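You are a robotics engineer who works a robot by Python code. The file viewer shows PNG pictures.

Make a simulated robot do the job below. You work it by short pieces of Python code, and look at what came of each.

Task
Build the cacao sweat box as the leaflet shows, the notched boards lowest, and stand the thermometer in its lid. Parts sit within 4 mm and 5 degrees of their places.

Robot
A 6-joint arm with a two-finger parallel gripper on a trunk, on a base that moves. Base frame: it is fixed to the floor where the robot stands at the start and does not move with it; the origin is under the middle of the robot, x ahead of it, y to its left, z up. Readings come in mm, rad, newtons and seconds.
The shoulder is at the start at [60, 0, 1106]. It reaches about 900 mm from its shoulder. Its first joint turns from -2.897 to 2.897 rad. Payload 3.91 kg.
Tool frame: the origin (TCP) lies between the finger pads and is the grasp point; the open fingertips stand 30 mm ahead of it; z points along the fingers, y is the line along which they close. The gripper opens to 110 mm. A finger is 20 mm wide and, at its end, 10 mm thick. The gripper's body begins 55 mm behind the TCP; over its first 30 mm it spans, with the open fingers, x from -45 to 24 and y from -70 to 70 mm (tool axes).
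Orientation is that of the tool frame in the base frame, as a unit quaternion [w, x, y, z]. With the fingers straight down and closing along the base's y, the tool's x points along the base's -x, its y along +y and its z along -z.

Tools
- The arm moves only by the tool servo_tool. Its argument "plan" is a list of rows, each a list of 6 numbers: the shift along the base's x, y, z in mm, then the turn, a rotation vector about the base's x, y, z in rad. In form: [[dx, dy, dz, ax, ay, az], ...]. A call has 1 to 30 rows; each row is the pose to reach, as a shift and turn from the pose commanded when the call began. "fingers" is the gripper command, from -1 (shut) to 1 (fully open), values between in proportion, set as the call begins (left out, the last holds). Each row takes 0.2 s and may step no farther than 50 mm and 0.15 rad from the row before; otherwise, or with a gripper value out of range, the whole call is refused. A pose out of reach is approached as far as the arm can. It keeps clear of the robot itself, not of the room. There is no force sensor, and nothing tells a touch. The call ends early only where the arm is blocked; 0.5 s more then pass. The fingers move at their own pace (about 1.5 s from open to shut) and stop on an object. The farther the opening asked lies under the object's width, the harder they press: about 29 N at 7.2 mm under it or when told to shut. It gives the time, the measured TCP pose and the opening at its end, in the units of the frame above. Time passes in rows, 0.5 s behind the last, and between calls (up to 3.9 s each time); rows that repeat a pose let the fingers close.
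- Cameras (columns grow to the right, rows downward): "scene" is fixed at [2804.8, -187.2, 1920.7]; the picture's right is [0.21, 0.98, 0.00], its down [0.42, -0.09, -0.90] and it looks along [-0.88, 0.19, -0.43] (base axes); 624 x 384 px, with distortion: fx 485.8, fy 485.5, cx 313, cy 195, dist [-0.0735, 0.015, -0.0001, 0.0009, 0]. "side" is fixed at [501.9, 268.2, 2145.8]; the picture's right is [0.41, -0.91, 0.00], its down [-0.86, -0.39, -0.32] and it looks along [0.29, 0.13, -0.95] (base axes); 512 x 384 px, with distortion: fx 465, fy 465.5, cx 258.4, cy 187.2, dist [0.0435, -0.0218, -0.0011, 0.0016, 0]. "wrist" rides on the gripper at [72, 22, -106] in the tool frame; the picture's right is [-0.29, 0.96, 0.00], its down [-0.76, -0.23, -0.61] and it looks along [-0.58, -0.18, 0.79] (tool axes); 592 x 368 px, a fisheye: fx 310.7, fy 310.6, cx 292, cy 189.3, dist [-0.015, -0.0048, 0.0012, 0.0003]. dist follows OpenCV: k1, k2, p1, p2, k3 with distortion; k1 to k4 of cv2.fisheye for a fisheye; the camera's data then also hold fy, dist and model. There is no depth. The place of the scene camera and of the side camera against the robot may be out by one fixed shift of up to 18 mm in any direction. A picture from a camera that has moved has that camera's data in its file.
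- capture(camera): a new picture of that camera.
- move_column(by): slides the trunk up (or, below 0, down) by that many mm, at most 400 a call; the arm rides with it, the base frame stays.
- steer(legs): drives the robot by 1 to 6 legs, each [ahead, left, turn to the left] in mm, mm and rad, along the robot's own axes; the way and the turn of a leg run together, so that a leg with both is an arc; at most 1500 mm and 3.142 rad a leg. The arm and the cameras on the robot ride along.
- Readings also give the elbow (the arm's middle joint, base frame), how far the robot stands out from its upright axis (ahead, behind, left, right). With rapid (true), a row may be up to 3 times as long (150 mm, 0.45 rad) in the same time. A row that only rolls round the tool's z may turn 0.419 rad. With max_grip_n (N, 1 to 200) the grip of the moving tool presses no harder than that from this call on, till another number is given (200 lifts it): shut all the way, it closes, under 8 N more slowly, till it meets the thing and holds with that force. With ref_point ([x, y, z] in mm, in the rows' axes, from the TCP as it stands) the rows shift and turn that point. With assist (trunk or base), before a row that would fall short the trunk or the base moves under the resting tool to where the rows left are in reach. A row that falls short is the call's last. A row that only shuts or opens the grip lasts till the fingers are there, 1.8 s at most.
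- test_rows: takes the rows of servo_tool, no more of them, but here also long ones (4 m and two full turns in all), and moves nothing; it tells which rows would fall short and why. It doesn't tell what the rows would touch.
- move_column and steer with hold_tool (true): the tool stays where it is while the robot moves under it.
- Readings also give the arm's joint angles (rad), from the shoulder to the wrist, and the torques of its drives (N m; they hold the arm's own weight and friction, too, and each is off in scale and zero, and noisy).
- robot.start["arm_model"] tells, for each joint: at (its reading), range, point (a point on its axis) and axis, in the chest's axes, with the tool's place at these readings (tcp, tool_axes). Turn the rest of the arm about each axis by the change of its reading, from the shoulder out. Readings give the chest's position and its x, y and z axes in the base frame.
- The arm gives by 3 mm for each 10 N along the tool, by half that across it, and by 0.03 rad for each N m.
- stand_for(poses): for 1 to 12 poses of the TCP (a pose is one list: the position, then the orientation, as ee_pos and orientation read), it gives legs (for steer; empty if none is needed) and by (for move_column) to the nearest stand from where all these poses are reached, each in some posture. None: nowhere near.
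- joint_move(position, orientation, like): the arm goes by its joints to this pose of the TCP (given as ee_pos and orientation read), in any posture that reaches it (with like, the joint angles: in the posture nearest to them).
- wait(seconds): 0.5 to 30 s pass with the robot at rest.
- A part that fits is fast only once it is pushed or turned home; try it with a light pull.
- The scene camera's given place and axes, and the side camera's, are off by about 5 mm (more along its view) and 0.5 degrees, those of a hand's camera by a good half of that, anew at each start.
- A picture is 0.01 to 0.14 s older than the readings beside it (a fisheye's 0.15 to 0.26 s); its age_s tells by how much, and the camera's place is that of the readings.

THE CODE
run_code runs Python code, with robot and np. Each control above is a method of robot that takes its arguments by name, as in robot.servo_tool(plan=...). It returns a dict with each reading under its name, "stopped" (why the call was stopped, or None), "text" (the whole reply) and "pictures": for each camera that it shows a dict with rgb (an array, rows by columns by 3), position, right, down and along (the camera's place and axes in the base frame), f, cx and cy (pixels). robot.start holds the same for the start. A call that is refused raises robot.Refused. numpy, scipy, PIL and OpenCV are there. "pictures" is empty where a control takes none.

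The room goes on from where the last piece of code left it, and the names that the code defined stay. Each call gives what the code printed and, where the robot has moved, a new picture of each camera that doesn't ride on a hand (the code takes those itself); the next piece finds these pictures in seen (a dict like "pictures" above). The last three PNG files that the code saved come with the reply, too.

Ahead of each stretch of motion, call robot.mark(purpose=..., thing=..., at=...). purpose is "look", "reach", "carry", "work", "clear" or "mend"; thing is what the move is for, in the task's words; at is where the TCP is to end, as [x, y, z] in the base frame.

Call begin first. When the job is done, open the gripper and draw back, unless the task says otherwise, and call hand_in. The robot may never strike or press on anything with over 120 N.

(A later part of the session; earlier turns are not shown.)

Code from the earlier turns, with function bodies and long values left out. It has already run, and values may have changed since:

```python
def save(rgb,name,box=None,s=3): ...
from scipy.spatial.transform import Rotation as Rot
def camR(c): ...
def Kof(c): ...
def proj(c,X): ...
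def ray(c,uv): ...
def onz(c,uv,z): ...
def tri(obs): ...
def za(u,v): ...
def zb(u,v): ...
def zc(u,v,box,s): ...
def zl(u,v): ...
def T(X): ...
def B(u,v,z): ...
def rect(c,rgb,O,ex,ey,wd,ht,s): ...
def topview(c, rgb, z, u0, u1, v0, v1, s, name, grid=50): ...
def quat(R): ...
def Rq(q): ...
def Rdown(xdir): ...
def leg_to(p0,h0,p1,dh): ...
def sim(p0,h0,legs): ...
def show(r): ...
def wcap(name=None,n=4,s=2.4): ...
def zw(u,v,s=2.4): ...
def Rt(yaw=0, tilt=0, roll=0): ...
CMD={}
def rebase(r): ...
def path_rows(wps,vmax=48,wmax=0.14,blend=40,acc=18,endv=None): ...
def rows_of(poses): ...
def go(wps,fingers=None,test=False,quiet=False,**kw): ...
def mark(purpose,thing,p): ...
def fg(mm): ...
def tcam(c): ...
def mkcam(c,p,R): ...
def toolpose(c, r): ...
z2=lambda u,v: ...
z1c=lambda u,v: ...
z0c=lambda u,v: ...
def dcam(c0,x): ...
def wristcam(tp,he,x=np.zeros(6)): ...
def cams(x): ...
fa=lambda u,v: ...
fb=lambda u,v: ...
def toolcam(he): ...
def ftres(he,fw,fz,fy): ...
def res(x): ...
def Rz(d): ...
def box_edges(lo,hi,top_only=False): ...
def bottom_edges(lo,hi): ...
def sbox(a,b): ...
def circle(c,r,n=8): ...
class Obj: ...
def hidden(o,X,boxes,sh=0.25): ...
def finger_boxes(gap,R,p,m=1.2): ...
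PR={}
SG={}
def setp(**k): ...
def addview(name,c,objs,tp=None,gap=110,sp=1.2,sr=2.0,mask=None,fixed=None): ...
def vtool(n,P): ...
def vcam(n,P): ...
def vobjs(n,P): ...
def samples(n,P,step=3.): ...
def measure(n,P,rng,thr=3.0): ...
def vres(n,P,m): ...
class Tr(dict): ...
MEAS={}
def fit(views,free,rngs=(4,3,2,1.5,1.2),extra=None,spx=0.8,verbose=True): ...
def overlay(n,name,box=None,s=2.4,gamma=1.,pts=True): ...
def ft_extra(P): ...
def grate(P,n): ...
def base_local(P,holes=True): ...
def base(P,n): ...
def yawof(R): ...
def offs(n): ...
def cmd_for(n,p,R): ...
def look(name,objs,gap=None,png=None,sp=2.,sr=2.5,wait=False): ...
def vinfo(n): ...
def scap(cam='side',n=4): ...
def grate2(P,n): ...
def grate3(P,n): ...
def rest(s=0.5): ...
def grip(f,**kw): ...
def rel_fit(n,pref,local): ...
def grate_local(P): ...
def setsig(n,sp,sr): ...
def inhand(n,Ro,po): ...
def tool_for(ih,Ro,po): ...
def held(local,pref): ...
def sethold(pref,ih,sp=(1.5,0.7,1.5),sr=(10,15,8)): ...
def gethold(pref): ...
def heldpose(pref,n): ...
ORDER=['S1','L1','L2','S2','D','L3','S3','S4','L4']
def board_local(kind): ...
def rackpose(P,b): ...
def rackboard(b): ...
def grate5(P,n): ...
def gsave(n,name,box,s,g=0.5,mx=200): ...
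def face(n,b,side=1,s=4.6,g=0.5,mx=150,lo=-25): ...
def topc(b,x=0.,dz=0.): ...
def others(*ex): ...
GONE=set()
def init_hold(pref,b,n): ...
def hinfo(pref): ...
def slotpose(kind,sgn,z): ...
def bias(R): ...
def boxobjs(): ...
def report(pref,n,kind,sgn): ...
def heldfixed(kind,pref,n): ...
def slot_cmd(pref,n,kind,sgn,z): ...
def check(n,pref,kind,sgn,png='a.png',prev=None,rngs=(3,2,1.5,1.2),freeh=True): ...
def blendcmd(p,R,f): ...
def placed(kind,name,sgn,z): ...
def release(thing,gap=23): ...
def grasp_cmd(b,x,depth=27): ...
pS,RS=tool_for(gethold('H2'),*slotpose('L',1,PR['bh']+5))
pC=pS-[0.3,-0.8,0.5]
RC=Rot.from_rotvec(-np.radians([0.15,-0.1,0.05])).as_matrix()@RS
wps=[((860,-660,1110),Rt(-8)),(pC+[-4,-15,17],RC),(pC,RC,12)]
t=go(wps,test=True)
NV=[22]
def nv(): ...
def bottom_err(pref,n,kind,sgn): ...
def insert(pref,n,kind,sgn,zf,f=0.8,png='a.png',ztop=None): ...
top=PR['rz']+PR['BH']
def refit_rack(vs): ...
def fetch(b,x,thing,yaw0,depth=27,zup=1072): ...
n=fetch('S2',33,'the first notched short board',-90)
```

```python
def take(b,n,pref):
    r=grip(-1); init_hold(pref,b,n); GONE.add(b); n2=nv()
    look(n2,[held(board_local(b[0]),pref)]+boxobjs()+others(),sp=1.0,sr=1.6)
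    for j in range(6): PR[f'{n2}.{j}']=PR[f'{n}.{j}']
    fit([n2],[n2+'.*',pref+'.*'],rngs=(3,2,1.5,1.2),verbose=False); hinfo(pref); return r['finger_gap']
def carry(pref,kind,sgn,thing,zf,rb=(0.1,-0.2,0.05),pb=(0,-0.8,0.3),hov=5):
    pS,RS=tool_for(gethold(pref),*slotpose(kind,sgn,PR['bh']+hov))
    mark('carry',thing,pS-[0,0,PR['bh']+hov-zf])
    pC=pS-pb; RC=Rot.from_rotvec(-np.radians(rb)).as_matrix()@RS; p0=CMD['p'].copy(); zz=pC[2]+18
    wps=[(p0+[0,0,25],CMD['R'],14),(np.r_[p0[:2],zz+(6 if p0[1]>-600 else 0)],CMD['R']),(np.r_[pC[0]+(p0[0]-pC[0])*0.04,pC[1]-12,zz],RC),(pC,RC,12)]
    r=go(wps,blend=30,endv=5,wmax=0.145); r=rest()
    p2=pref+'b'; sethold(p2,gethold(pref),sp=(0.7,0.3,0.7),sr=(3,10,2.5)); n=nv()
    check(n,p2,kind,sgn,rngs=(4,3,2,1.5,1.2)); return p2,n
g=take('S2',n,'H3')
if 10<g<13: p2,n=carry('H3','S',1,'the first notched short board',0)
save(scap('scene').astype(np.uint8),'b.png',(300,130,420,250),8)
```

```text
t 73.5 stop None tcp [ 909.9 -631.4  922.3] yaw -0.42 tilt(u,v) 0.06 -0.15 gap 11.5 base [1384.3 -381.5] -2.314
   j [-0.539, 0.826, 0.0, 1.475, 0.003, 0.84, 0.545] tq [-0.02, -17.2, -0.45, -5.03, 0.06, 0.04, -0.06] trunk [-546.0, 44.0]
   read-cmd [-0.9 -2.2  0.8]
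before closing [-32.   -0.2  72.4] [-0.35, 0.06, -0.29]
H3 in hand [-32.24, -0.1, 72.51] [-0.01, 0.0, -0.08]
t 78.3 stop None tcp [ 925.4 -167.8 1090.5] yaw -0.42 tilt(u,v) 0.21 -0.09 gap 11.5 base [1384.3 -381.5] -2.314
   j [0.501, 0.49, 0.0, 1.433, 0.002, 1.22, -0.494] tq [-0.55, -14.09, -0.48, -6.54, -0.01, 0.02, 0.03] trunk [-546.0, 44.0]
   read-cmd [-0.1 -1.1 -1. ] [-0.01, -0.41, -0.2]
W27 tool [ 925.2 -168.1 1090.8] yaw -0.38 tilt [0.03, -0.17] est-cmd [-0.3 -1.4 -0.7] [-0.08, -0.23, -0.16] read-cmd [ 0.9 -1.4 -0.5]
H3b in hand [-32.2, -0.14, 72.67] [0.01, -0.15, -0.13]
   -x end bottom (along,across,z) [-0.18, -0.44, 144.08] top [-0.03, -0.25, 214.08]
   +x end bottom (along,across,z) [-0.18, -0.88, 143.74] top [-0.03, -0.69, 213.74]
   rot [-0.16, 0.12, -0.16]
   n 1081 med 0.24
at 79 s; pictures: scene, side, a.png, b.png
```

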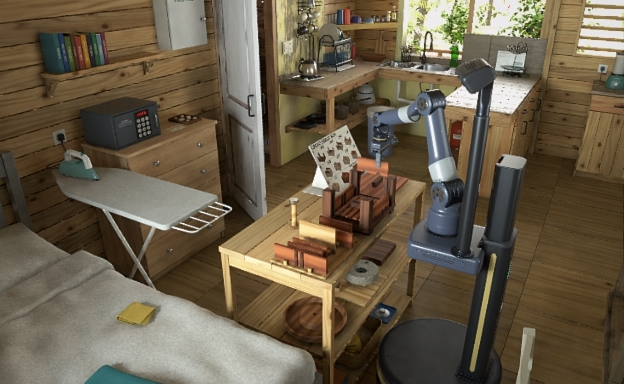

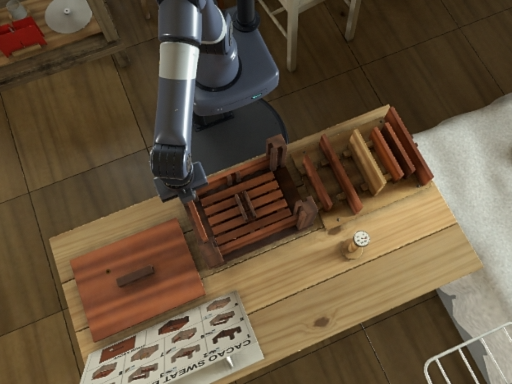

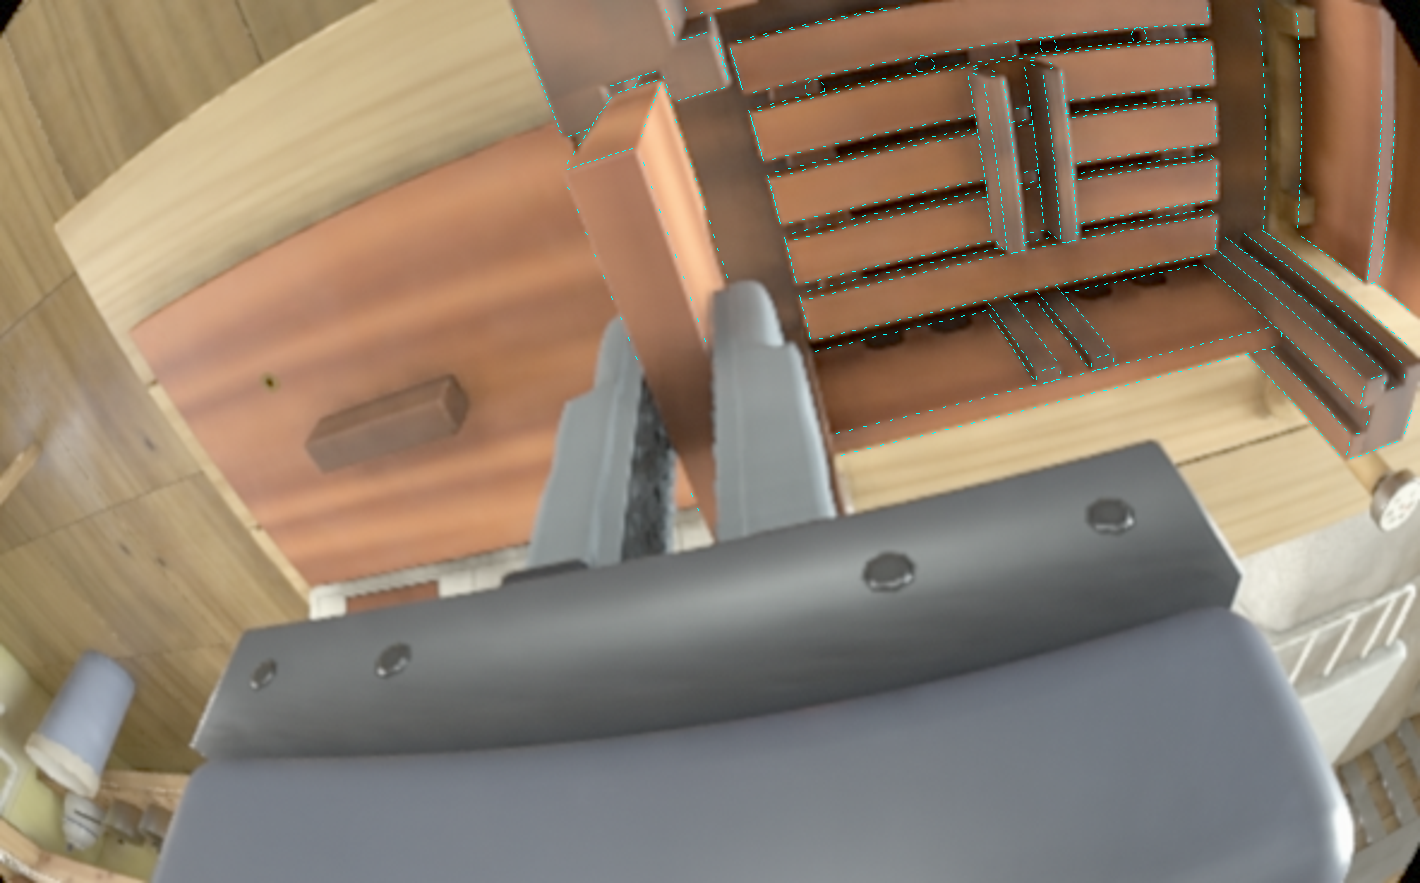

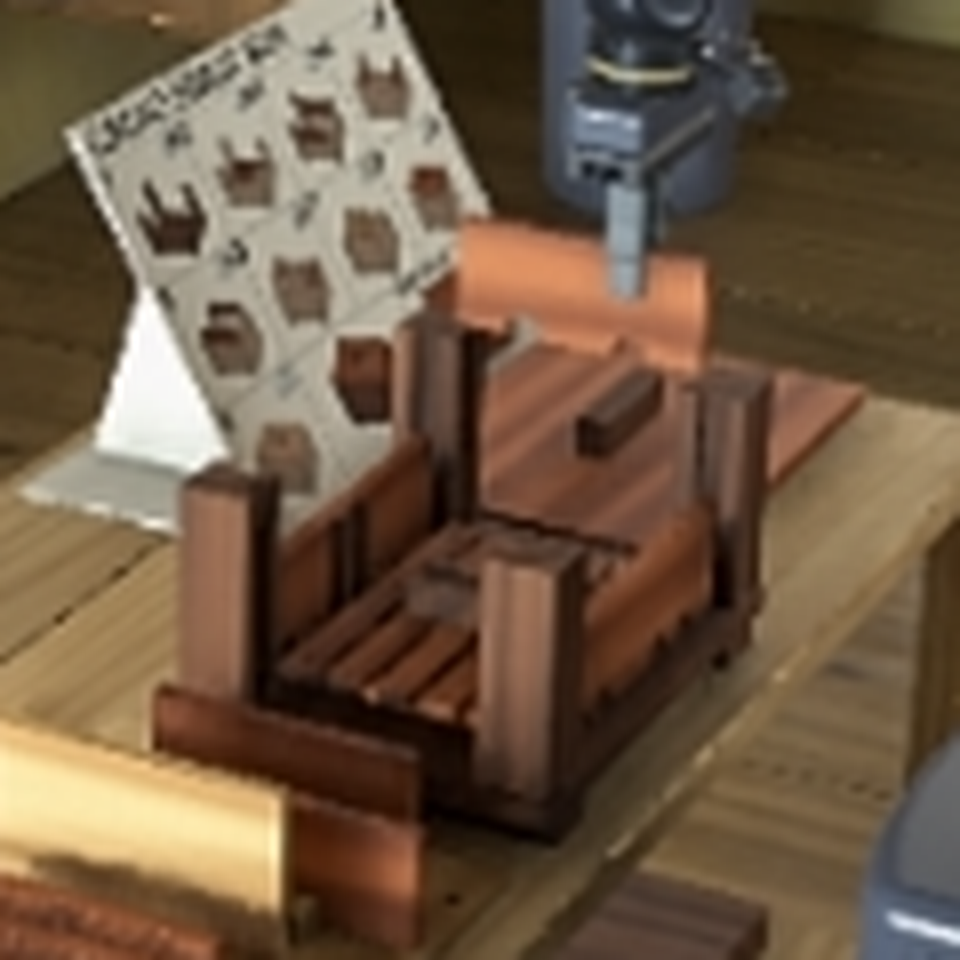

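```python
overlay(n,'b.png',(205,0,315,90),11,gamma=0.7)
n=insert(p2,n,'S',1,0.3,f=0.9)
```

```text
W28 tool [ 925.  -167.4 1079.2] yaw 0.11 tilt [0.02, 0.14] est-cmd [-0.5 -1.2 -0.6] [0.09, -0.11, 0.19] read-cmd [ 0.4 -1.6 -0.4]
H3bi in hand [-32.42, -0.1, 72.79] [0.01, -0.26, -0.17]
   -x end bottom (along,across,z) [-0.61, -0.43, 132.54] top [-0.32, -0.61, 202.54]
   +x end bottom (along,across,z) [-0.62, 0.62, 131.86] top [-0.32, 0.43, 201.86]
   rot [0.15, 0.24, 0.37]
   n 1140 med 0.24
t 82.8 stop None tcp [ 924.1 -166.1  949.1] yaw 0.05 tilt(u,v) 0.05 0.10 gap 11.5 base [1384.3 -381.5] -2.314
   j [0.501, 0.723, 0.0, 1.573, -0.005, 0.845, -0.497] tq [0.08, -15.82, -0.61, -4.93, 0.03, -0.12, 0.0] trunk [-546.0, 44.0]
   read-cmd [-1.5  0.1  1.6] [0.14, 0.01, 0.35]
W29 tool [ 925.  -166.9  947.5] yaw 0.15 tilt [0.1, 0.1] est-cmd [-0.7 -0.6 -0.1] [0.14, -0.05, 0.46] read-cmd [-0.7 -0.3  0.8]
H3bi in hand [-32.2, -0.14, 72.67] [0.01, -0.15, -0.13]
   -x end bottom (along,across,z) [-0.31, 0.03, 0.57] top [-0.25, -0.1, 70.57]
   +x end bottom (along,across,z) [-0.31, 1.09, 0.44] top [-0.25, 0.96, 70.44]
   rot [0.11, 0.05, 0.38]
   n 788 med 0.22
at 83 s; pictures: scene, side, b.png, a.png
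```

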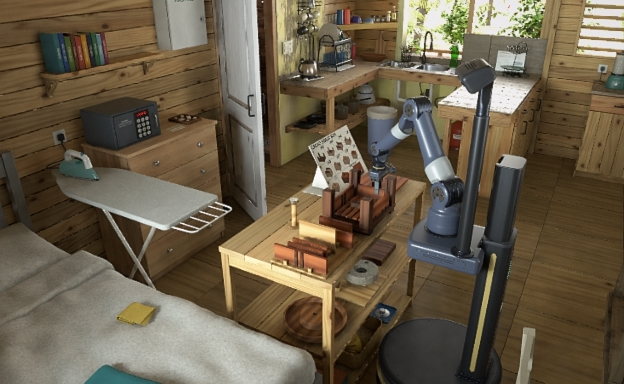

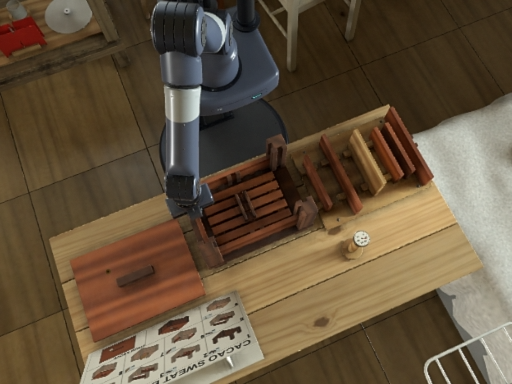

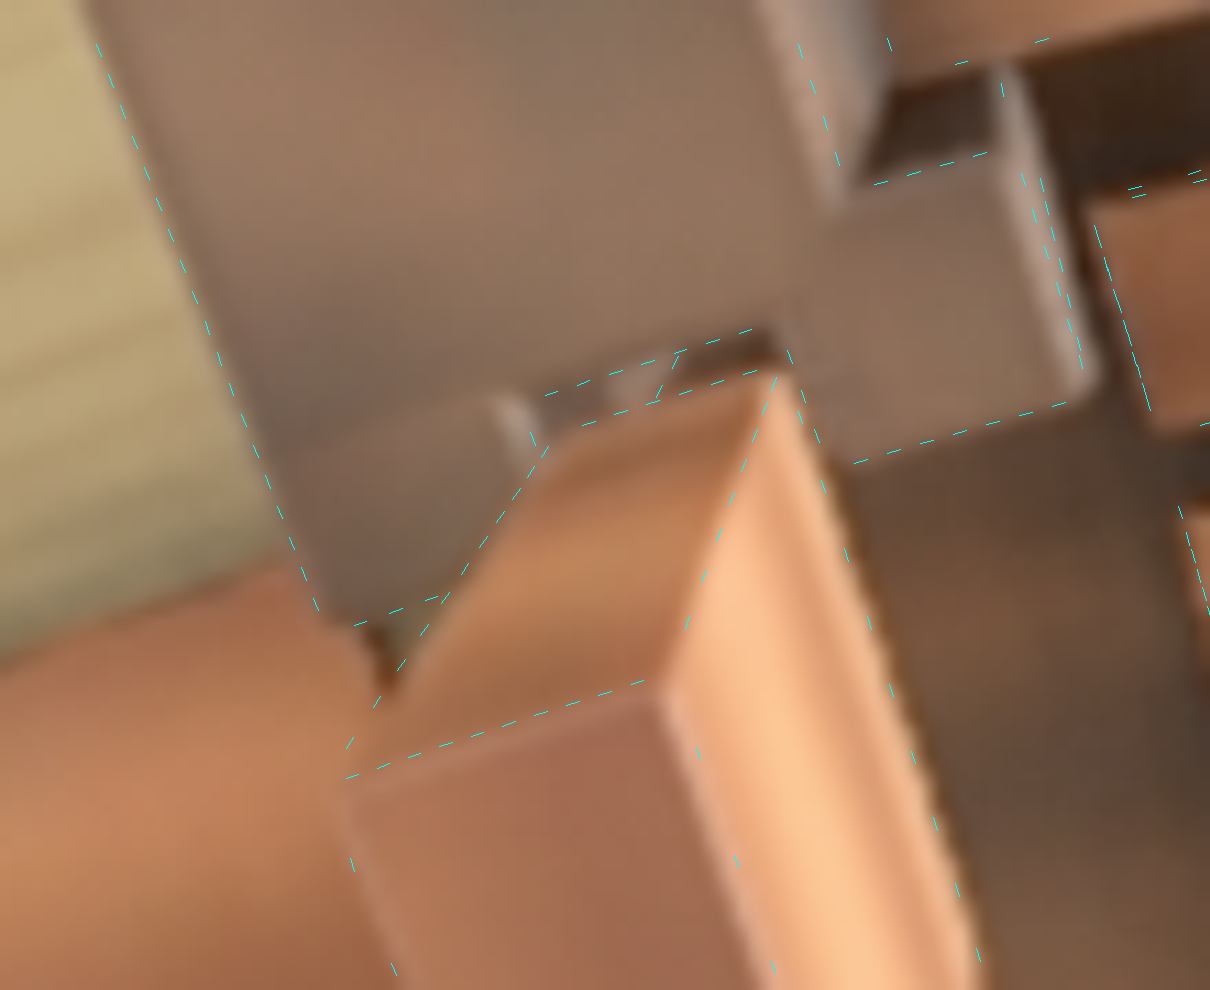

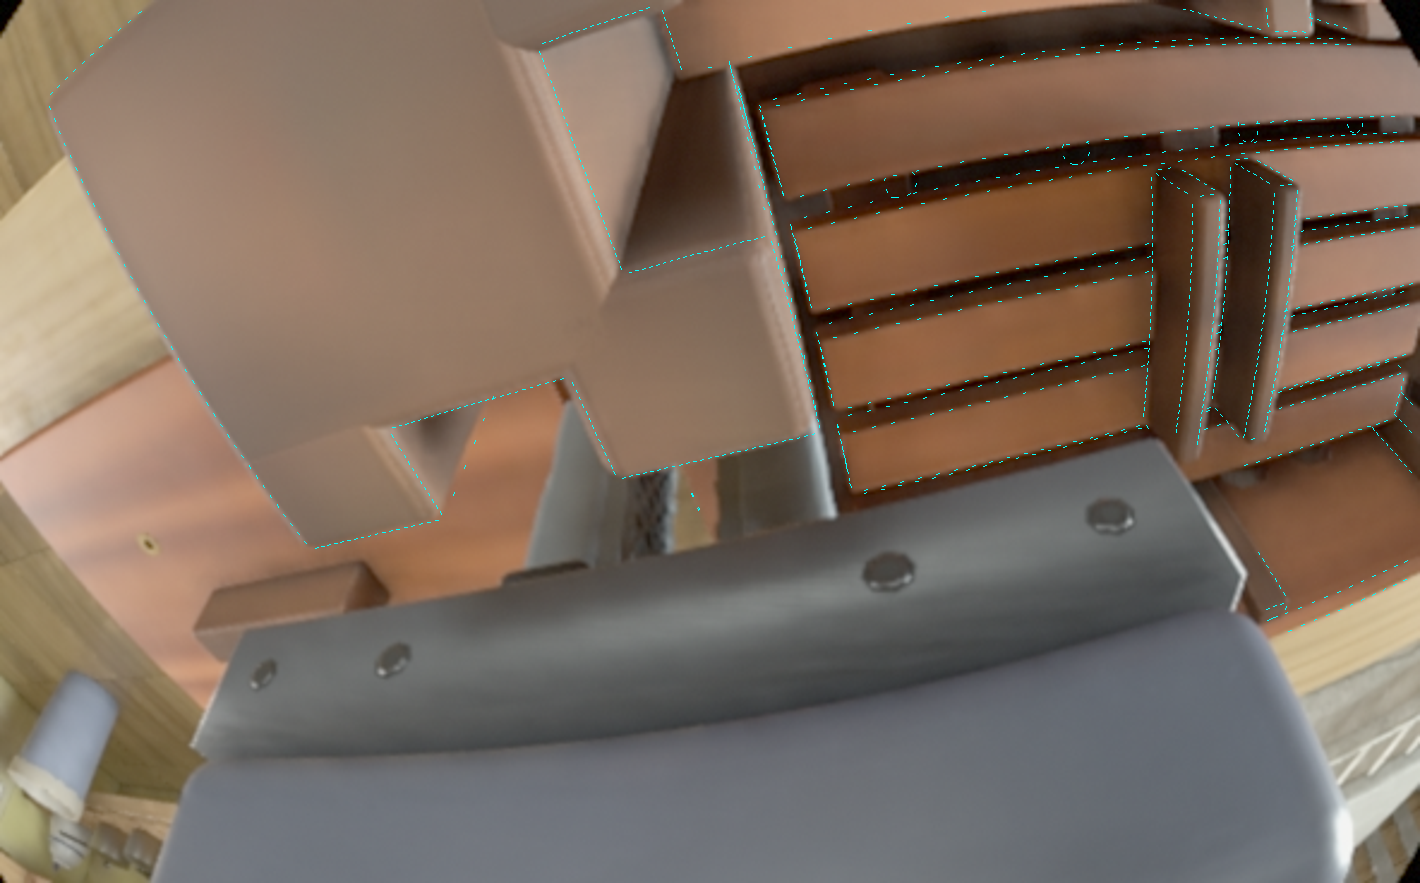

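```python
release('the first notched short board'); placed('S','P3',1,0)
n=fetch('S4',33,'the second notched short board',0,zup=1065)
```

```text
t 84.0 stop None tcp [ 924.  -166.2  949.1] yaw 0.05 tilt(u,v) 0.15 0.06 gap 23.6 base [1384.3 -381.5] -2.314
   j [0.501, 0.723, 0.0, 1.573, -0.005, 0.846, -0.497] tq [-0.51, -15.24, -0.2, -5.02, -0.04, 0.05, 0.01] trunk [-546.0, 44.0]
   read-cmd [-1.6  0.1  1.6]
t 89.5 stop None tcp [ 910.  -778.5  923. ] yaw 0.05 tilt(u,v) 0.00 0.00 gap 23.6 base [1384.3 -381.5] -2.314
   j [-0.764, 1.012, 0.0, 1.086, 0.0, 1.042, 0.764] tq [-0.22, -20.13, -0.3, -5.66, 0.05, 0.06, -0.08] trunk [-546.0, 44.0]
   read-cmd [-0.  -0.9  1.5] [0.1, -0.3, 0.35]
W30 tool [ 910.6 -779.5  923.9] yaw 0.01 tilt [-0.07, -0.12] est-cmd [ 0.5 -1.9  2.4] [-0.02, -0.23, 0.32] read-cmd [-0.3 -1.3  0.9]
S4 [877.49, -778.9, 0.07, -0.13] top in tool [-33.11, -0.55, 4.59] med 0.23
at 90 s; pictures: scene, side, a.png
```

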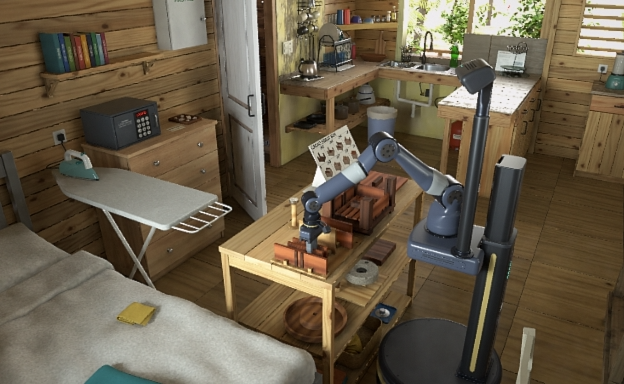

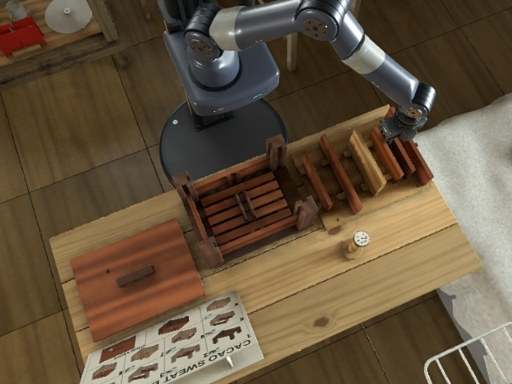

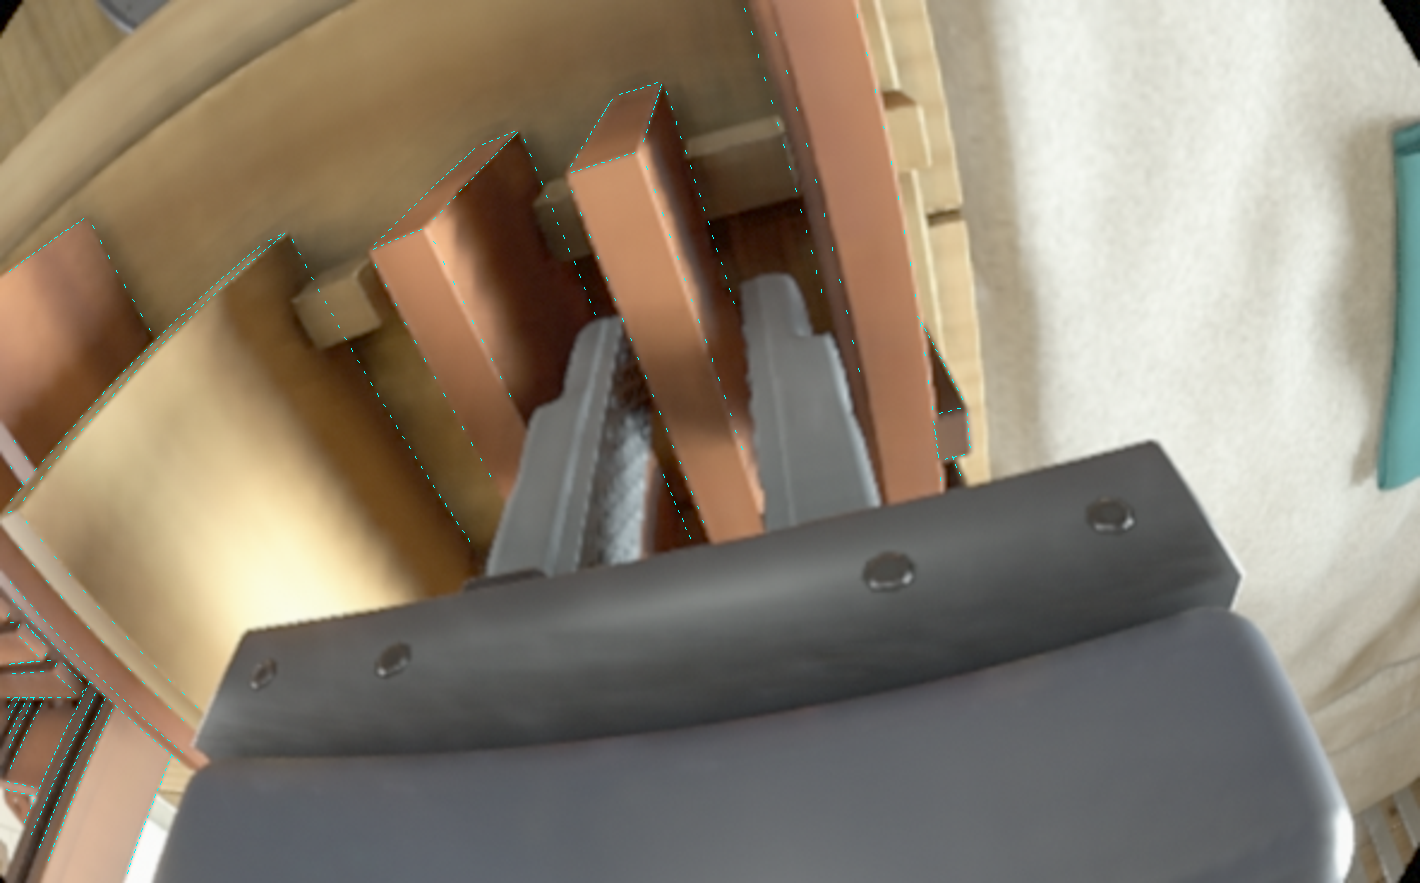

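```python
def carry(pref,kind,sgn,thing,zf,rb=(0.1,-0.2,0.05),pb=(0,-1.1,0.0),hov=5,zclear=1062):
    pS,RS=tool_for(gethold(pref),*slotpose(kind,sgn,PR['bh']+hov))
    mark('carry',thing,pS-[0,0,PR['bh']+hov-zf])
    pC=pS-pb; RC=Rot.from_rotvec(-np.radians(rb)).as_matrix()@RS; p0=CMD['p'].copy(); zz=pC[2]+18
    Rmid=Rot.from_rotvec(Rot.from_matrix(RC@CMD['R'].T).as_rotvec()*0.12).as_matrix()@CMD['R']
    wps=[(p0+[0,0,25],CMD['R'],14)]
    if p0[1]<-700: wps+=[(np.r_[p0[:2],zclear],CMD['R']),(np.r_[p0[0]+(pC[0]-p0[0])*0.12,p0[1]+90,zz],Rmid)]
    else: wps+=[(np.r_[p0[:2],zz+(6 if p0[1]>-600 else 0)],CMD['R'])]
    wps+=[(np.r_[pC[0]+(p0[0]-pC[0])*0.04,pC[1]-12,zz],RC),(pC,RC,12)]
    r=go(wps,blend=30,endv=5,wmax=0.145); r=rest()
    p2=pref+'b'; sethold(p2,gethold(pref),sp=(0.7,0.3,0.7),sr=(3,10,2.5)); n=nv()
    check(n,p2,kind,sgn,rngs=(4,3,2,1.5,1.2)); return p2,n
g=take('S4',n,'H4')
if 10<g<13: p2,n=carry('H4','S',-1,'the second notched short board',0)
save(scap('scene').astype(np.uint8),'b.png',(300,130,420,250),8)
```

```text
t 90.8 stop None tcp [ 909.2 -780.3  921.6] yaw 0.05 tilt(u,v) 0.05 0.10 gap 11.6 base [1384.3 -381.5] -2.314
   j [-0.764, 1.016, 0.0, 1.084, 0.0, 1.042, 0.766] tq [0.03, -20.34, -0.48, -5.89, 0.06, -0.03, -0.09] trunk [-546.0, 44.0]
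   read-cmd [-0.9 -2.8  0.1]
before closing [-33.   -0.8  74.6] [0.19, 0.07, 0.15]
H4 in hand [-33.06, -0.29, 74.36] [-0.01, 0.22, -0.03]
t 94.2 stop None tcp [ 924.6 -436.6 1094.6] yaw 0.05 tilt(u,v) 0.15 0.06 gap 11.6 base [1384.3 -381.5] -2.314
   j [-0.131, 0.358, 0.0, 1.609, 0.0, 1.176, 0.133] tq [-0.7, -11.43, -0.54, -6.52, -0.06, -0.08, 0.01] trunk [-546.0, 44.0]
   read-cmd [-1.5 -0.   1. ] [0.14, -0.57, 0.22]
W32 tool [ 926.5 -437.3 1094.3] yaw 0.03 tilt [-0.05, 0.01] est-cmd [ 0.4 -0.7  0.7] [0.1, -0.36, 0.2] read-cmd [-0.2 -0.4  1.4]
H4b in hand [-32.99, -0.35, 74.42] [-0.08, 0.26, -0.1]
   -x end bottom (along,across,z) [0.69, 0.03, 145.36] top [0.44, 0.11, 215.36]
   +x end bottom (along,across,z) [0.68, 0.64, 145.94] top [0.43, 0.72, 215.94]
   rot [-0.07, -0.21, 0.22]
   n 1440 med 0.23
at 95 s; pictures: scene, side, a.png, b.png
```

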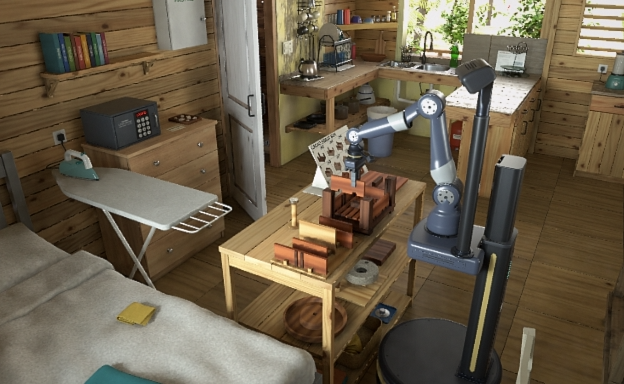

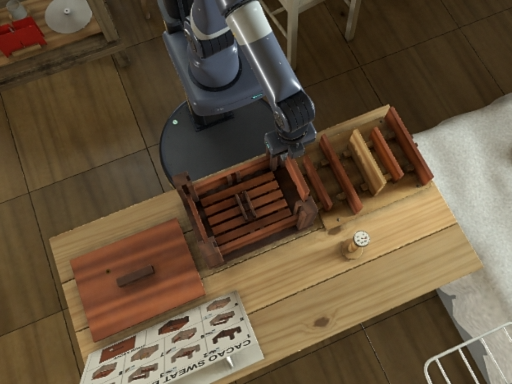

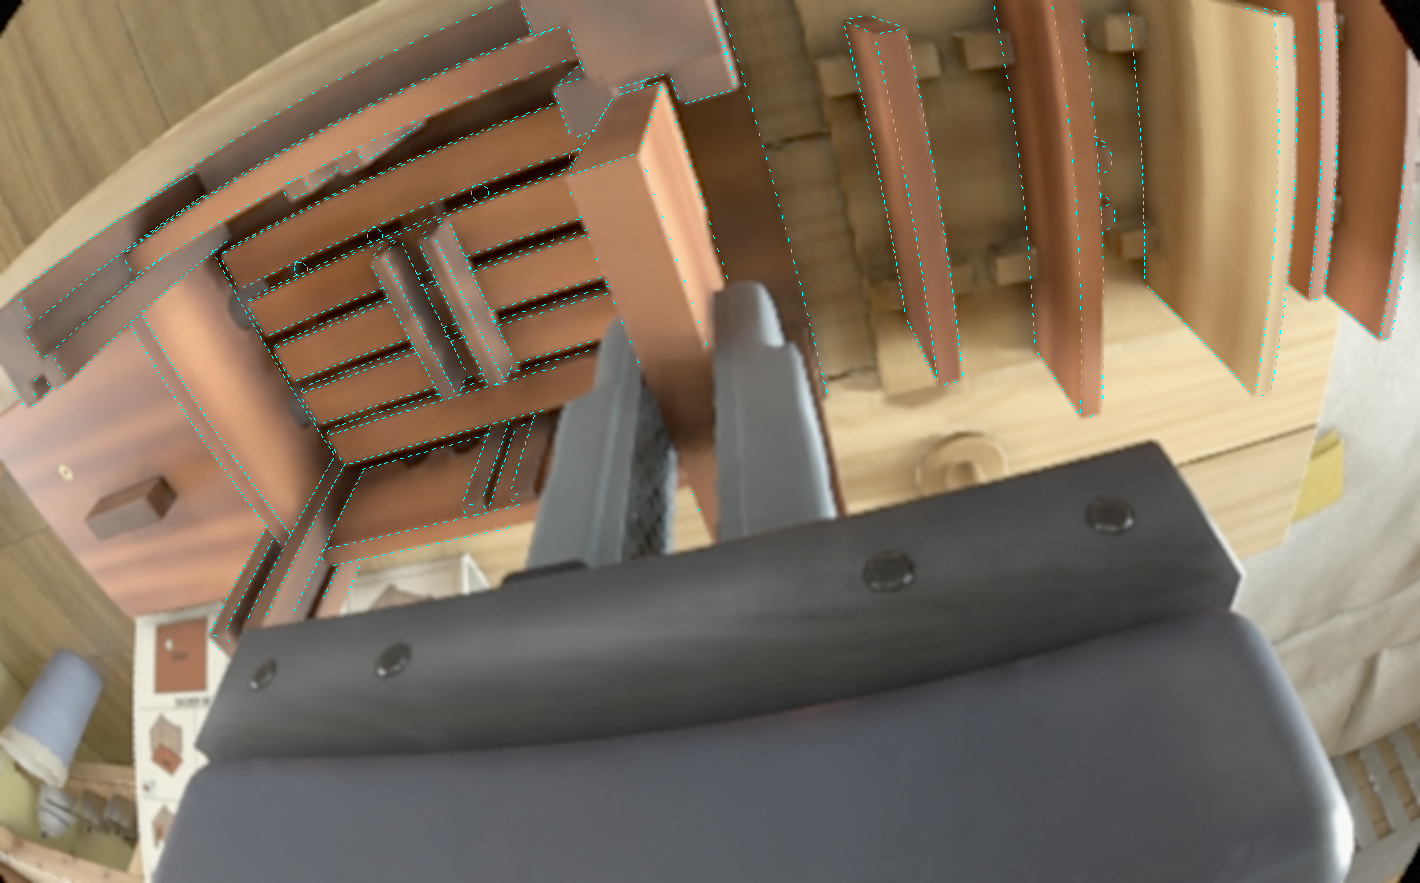

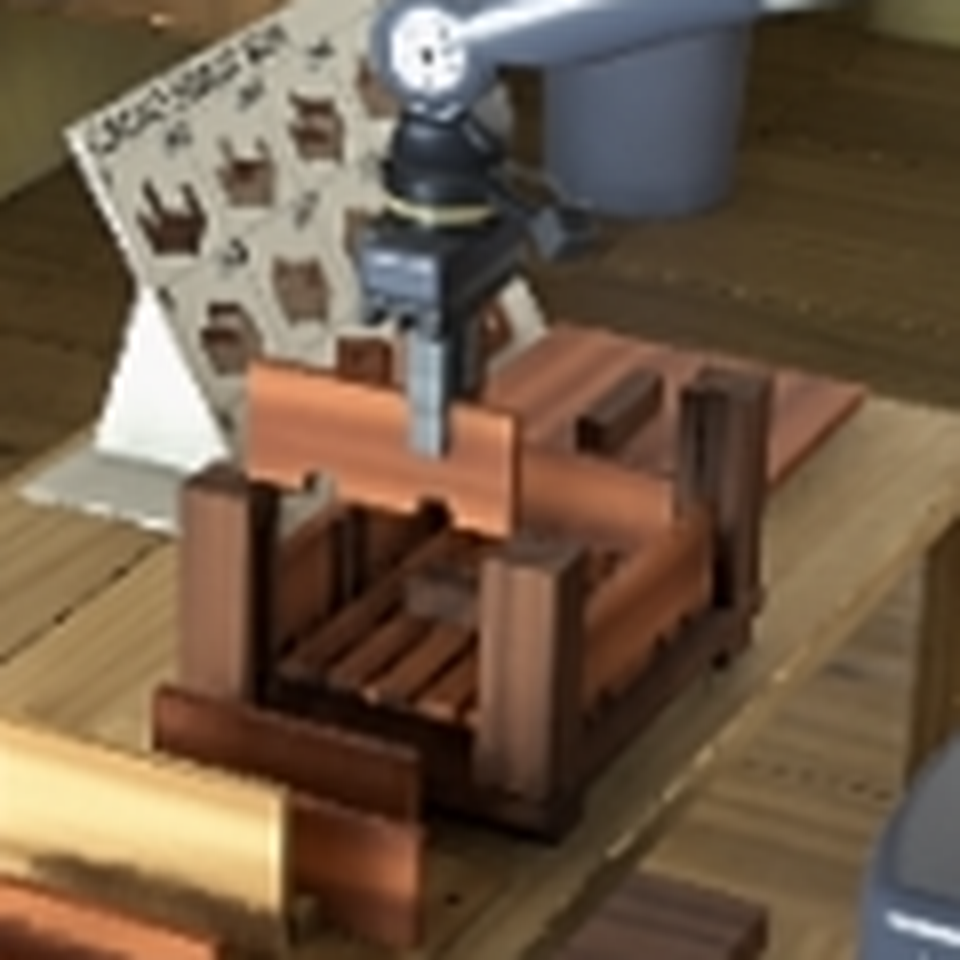

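```python
n=insert(p2,n,'S',-1,0.3,f=0.7)
```

```text
W33 tool [ 926.6 -437.7 1080.7] yaw 0.03 tilt [-0.43, -0.21] est-cmd [ 0.8 -0.8  0.8] [-0.17, -0.13, 0.35] read-cmd [ 0.6 -0.5  1.4]
H4bi in hand [-32.64, -0.33, 74.65] [-0.11, 0.52, -0.12]
   -x end bottom (along,across,z) [0.63, -0.75, 131.95] top [0.53, -0.36, 201.95]
   +x end bottom (along,across,z) [0.63, -0.08, 132.19] top [0.52, 0.31, 202.19]
   rot [-0.32, -0.09, 0.24]
   n 1443 med 0.24
t 98.8 stop None tcp [ 925.4 -438.3  948. ] yaw -0.46 tilt(u,v) -0.37 0.29 gap 11.6 base [1384.3 -381.5] -2.314
   j [-0.138, 0.621, 0.0, 1.765, -0.009, 0.749, 0.154] tq [-0.11, -14.45, -0.37, -4.12, 0.03, -0.05, -0.04] trunk [-546.0, 44.0]
   read-cmd [-0.1 -1.3  0.4] [0.14, -0.24, -0.0]
W34 tool [ 926.2 -438.1  948.4] yaw -0.47 tilt [-0.51, 0.21] est-cmd [ 0.7 -1.1  0.9] [0.06, -0.1, -0.0] read-cmd [ 1.  -1.1  0.2]
H4bi in hand [-32.99, -0.37, 74.4] [-0.09, 0.26, -0.1]
   -x end bottom (along,across,z) [-0.19, 0.5, 0.46] top [0.11, 0.35, 70.46]
   +x end bottom (along,across,z) [-0.19, -0.3, -0.22] top [0.1, -0.45, 69.78]
   rot [0.12, 0.24, -0.28]
   n 836 med 0.29
at 99 s; pictures: scene, side, a.png
```

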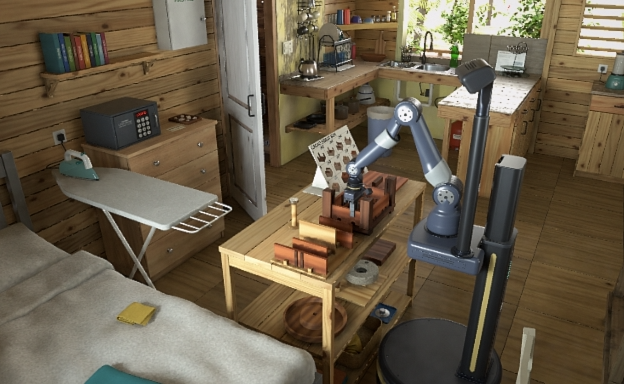

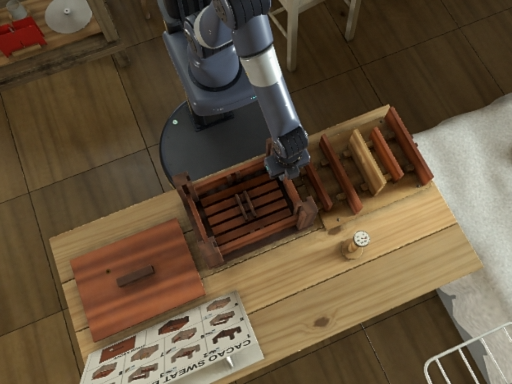

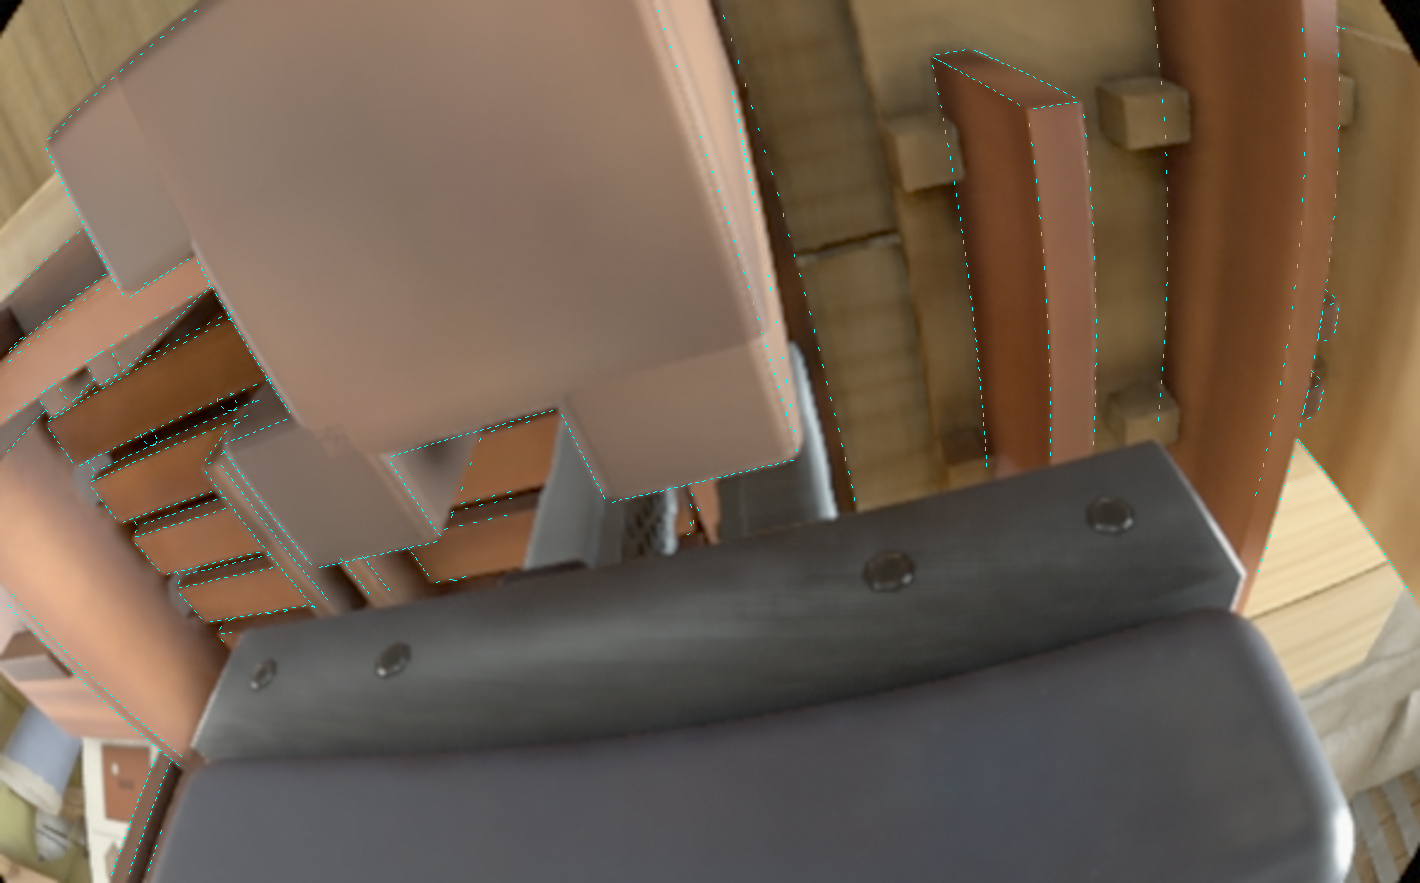

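```python
release('the second notched short board'); placed('S','P4',-1,0)
n=fetch('L2',-34,'the first plain long board',0,zup=1030)
```

```text
t 99.9 stop None tcp [ 925.8 -438.4  947.9] yaw -0.46 tilt(u,v) -0.37 0.29 gap 23.3 base [1384.3 -381.5] -2.314
   j [-0.138, 0.623, 0.0, 1.765, -0.009, 0.749, 0.154] tq [-0.33, -14.08, -0.33, -4.05, -0.03, -0.04, -0.01] trunk [-546.0, 44.0]
   read-cmd [ 0.3 -1.4  0.3]
t 102.9 stop None tcp [ 844.  -593.4  920.7] yaw -0.06 tilt(u,v) 0.09 0.21 gap 23.3 base [1384.3 -381.5] -2.314
   j [-0.414, 0.909, 0.0, 1.304, -0.003, 0.93, 0.417] tq [-0.16, -19.04, -0.27, -4.94, 0.04, -0.05, -0.05] trunk [-546.0, 44.0]
   read-cmd [ 0.2 -1.4 -0.8] [0.31, -0.39, 0.24]
W35 tool [ 844.5 -593.4  921.8] yaw 0.00 tilt [0.02, 0.21] est-cmd [ 0.7 -1.4  0.3] [0.31, -0.32, 0.31] read-cmd [ 1.2 -1.1 -0.2]
L2 [878.02, -594.12, -0.58, -0.08] top in tool [33.53, 0.07, 2.52] med 0.32
at 103 s; pictures: scene, side, a.png
```

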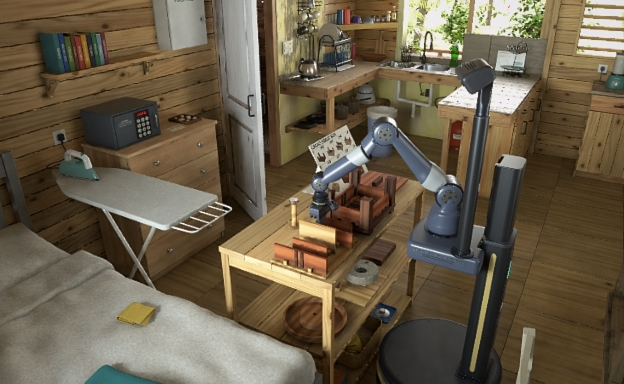

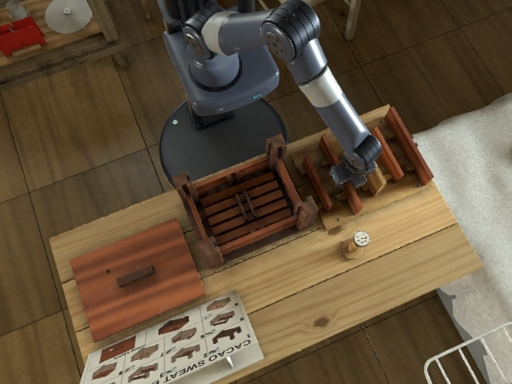

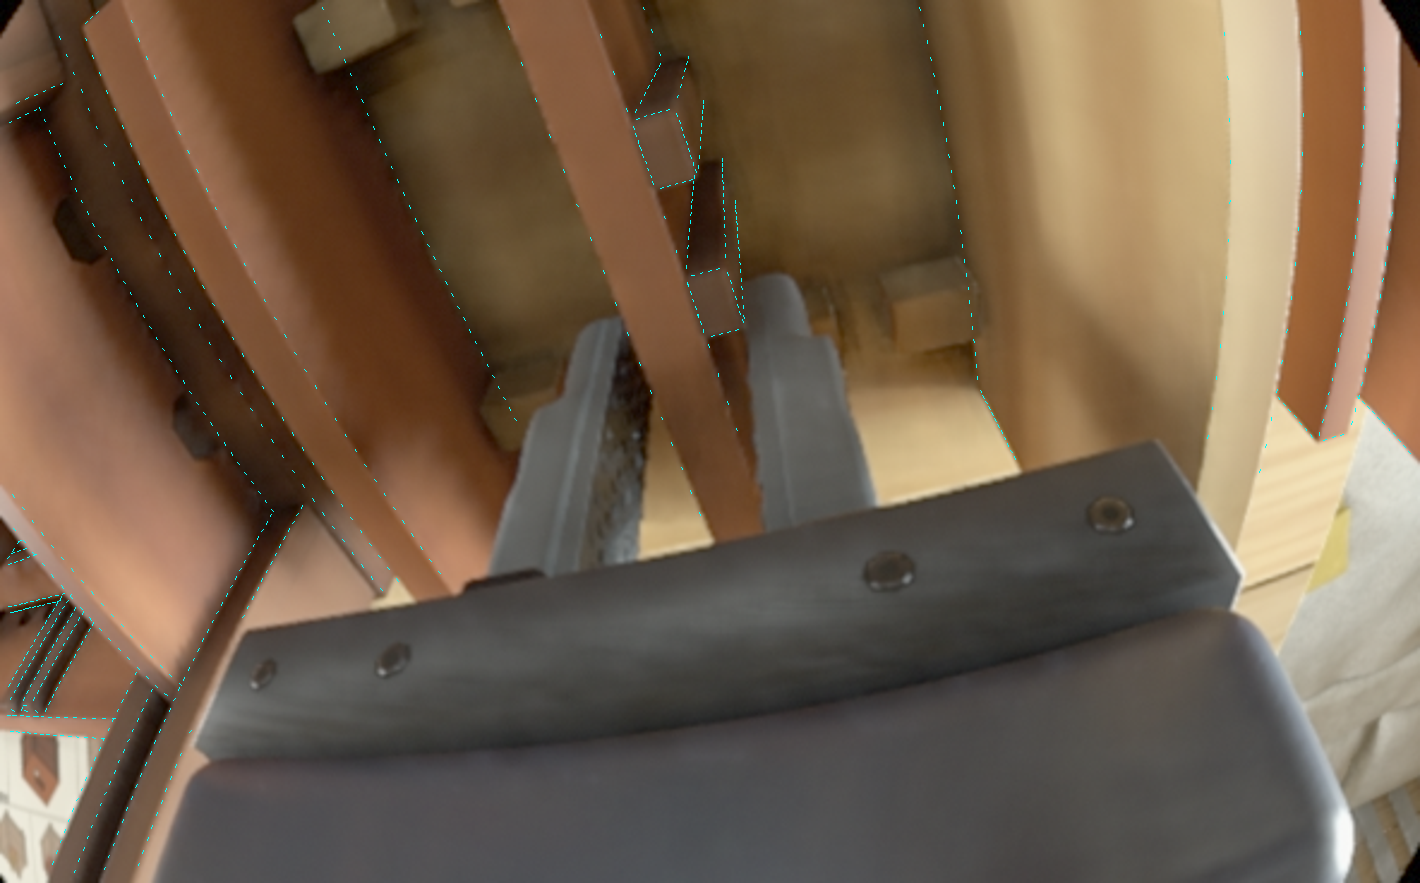

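```python
g=take('L2',n,'H5')
if 10<g<13: p2,n=carry('H5','L',-1,'the first plain long board',70,rb=(0.15,0.08,-0.1),pb=(-0.3,0,-0.2))
```

```text
t 104.0 stop None tcp [ 843.2 -592.7  922.3] yaw -0.06 tilt(u,v) -0.36 0.03 gap 11.7 base [1384.3 -381.5] -2.314
   j [-0.412, 0.906, 0.0, 1.311, -0.002, 0.92, 0.415] tq [-0.21, -18.48, -0.48, -5.05, -0.01, -0.09, -0.03] trunk [-546.0, 44.0]
   read-cmd [-0.6 -0.8  0.8]
before closing [33.5  1.  72.5] [-0.79, -0.02, 0.09]
H5 in hand [33.72, -0.19, 72.95] [0.04, 0.03, -0.0]
t 108.6 stop None tcp [ 797.5 -336.5 1094.1] yaw 90.05 tilt(u,v) 0.15 -0.07 gap 11.6 base [1384.3 -381.5] -2.314
   j [0.093, 0.677, 0.0, 1.131, 0.0, 1.335, -1.662] tq [-0.79, -17.68, -0.28, -7.08, -0.11, -0.01, 0.02] trunk [-546.0, 44.0]
   read-cmd [-1.  -0.7  1.6] [0.11, -0.02, 0.04]
W37 tool [ 798.2 -336.  1093.9] yaw 89.94 tilt [0.04, -0.06] est-cmd [-0.2 -0.2  1.4] [0.12, 0.08, -0.06] read-cmd [ 0.5 -1.   1. ]
H5b in hand [33.66, -0.51, 72.61] [-0.08, 0.15, -0.02]
   -x end bottom (along,across,z) [-0.31, 0.16, 146.86] top [-0.42, 0.3, 216.86]
   +x end bottom (along,across,z) [-0.31, 0.39, 147.24] top [-0.42, 0.54, 217.24]
   rot [-0.12, -0.09, 0.06]
   n 846 med 0.27
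at 109 s; pictures: scene, side, a.png
```

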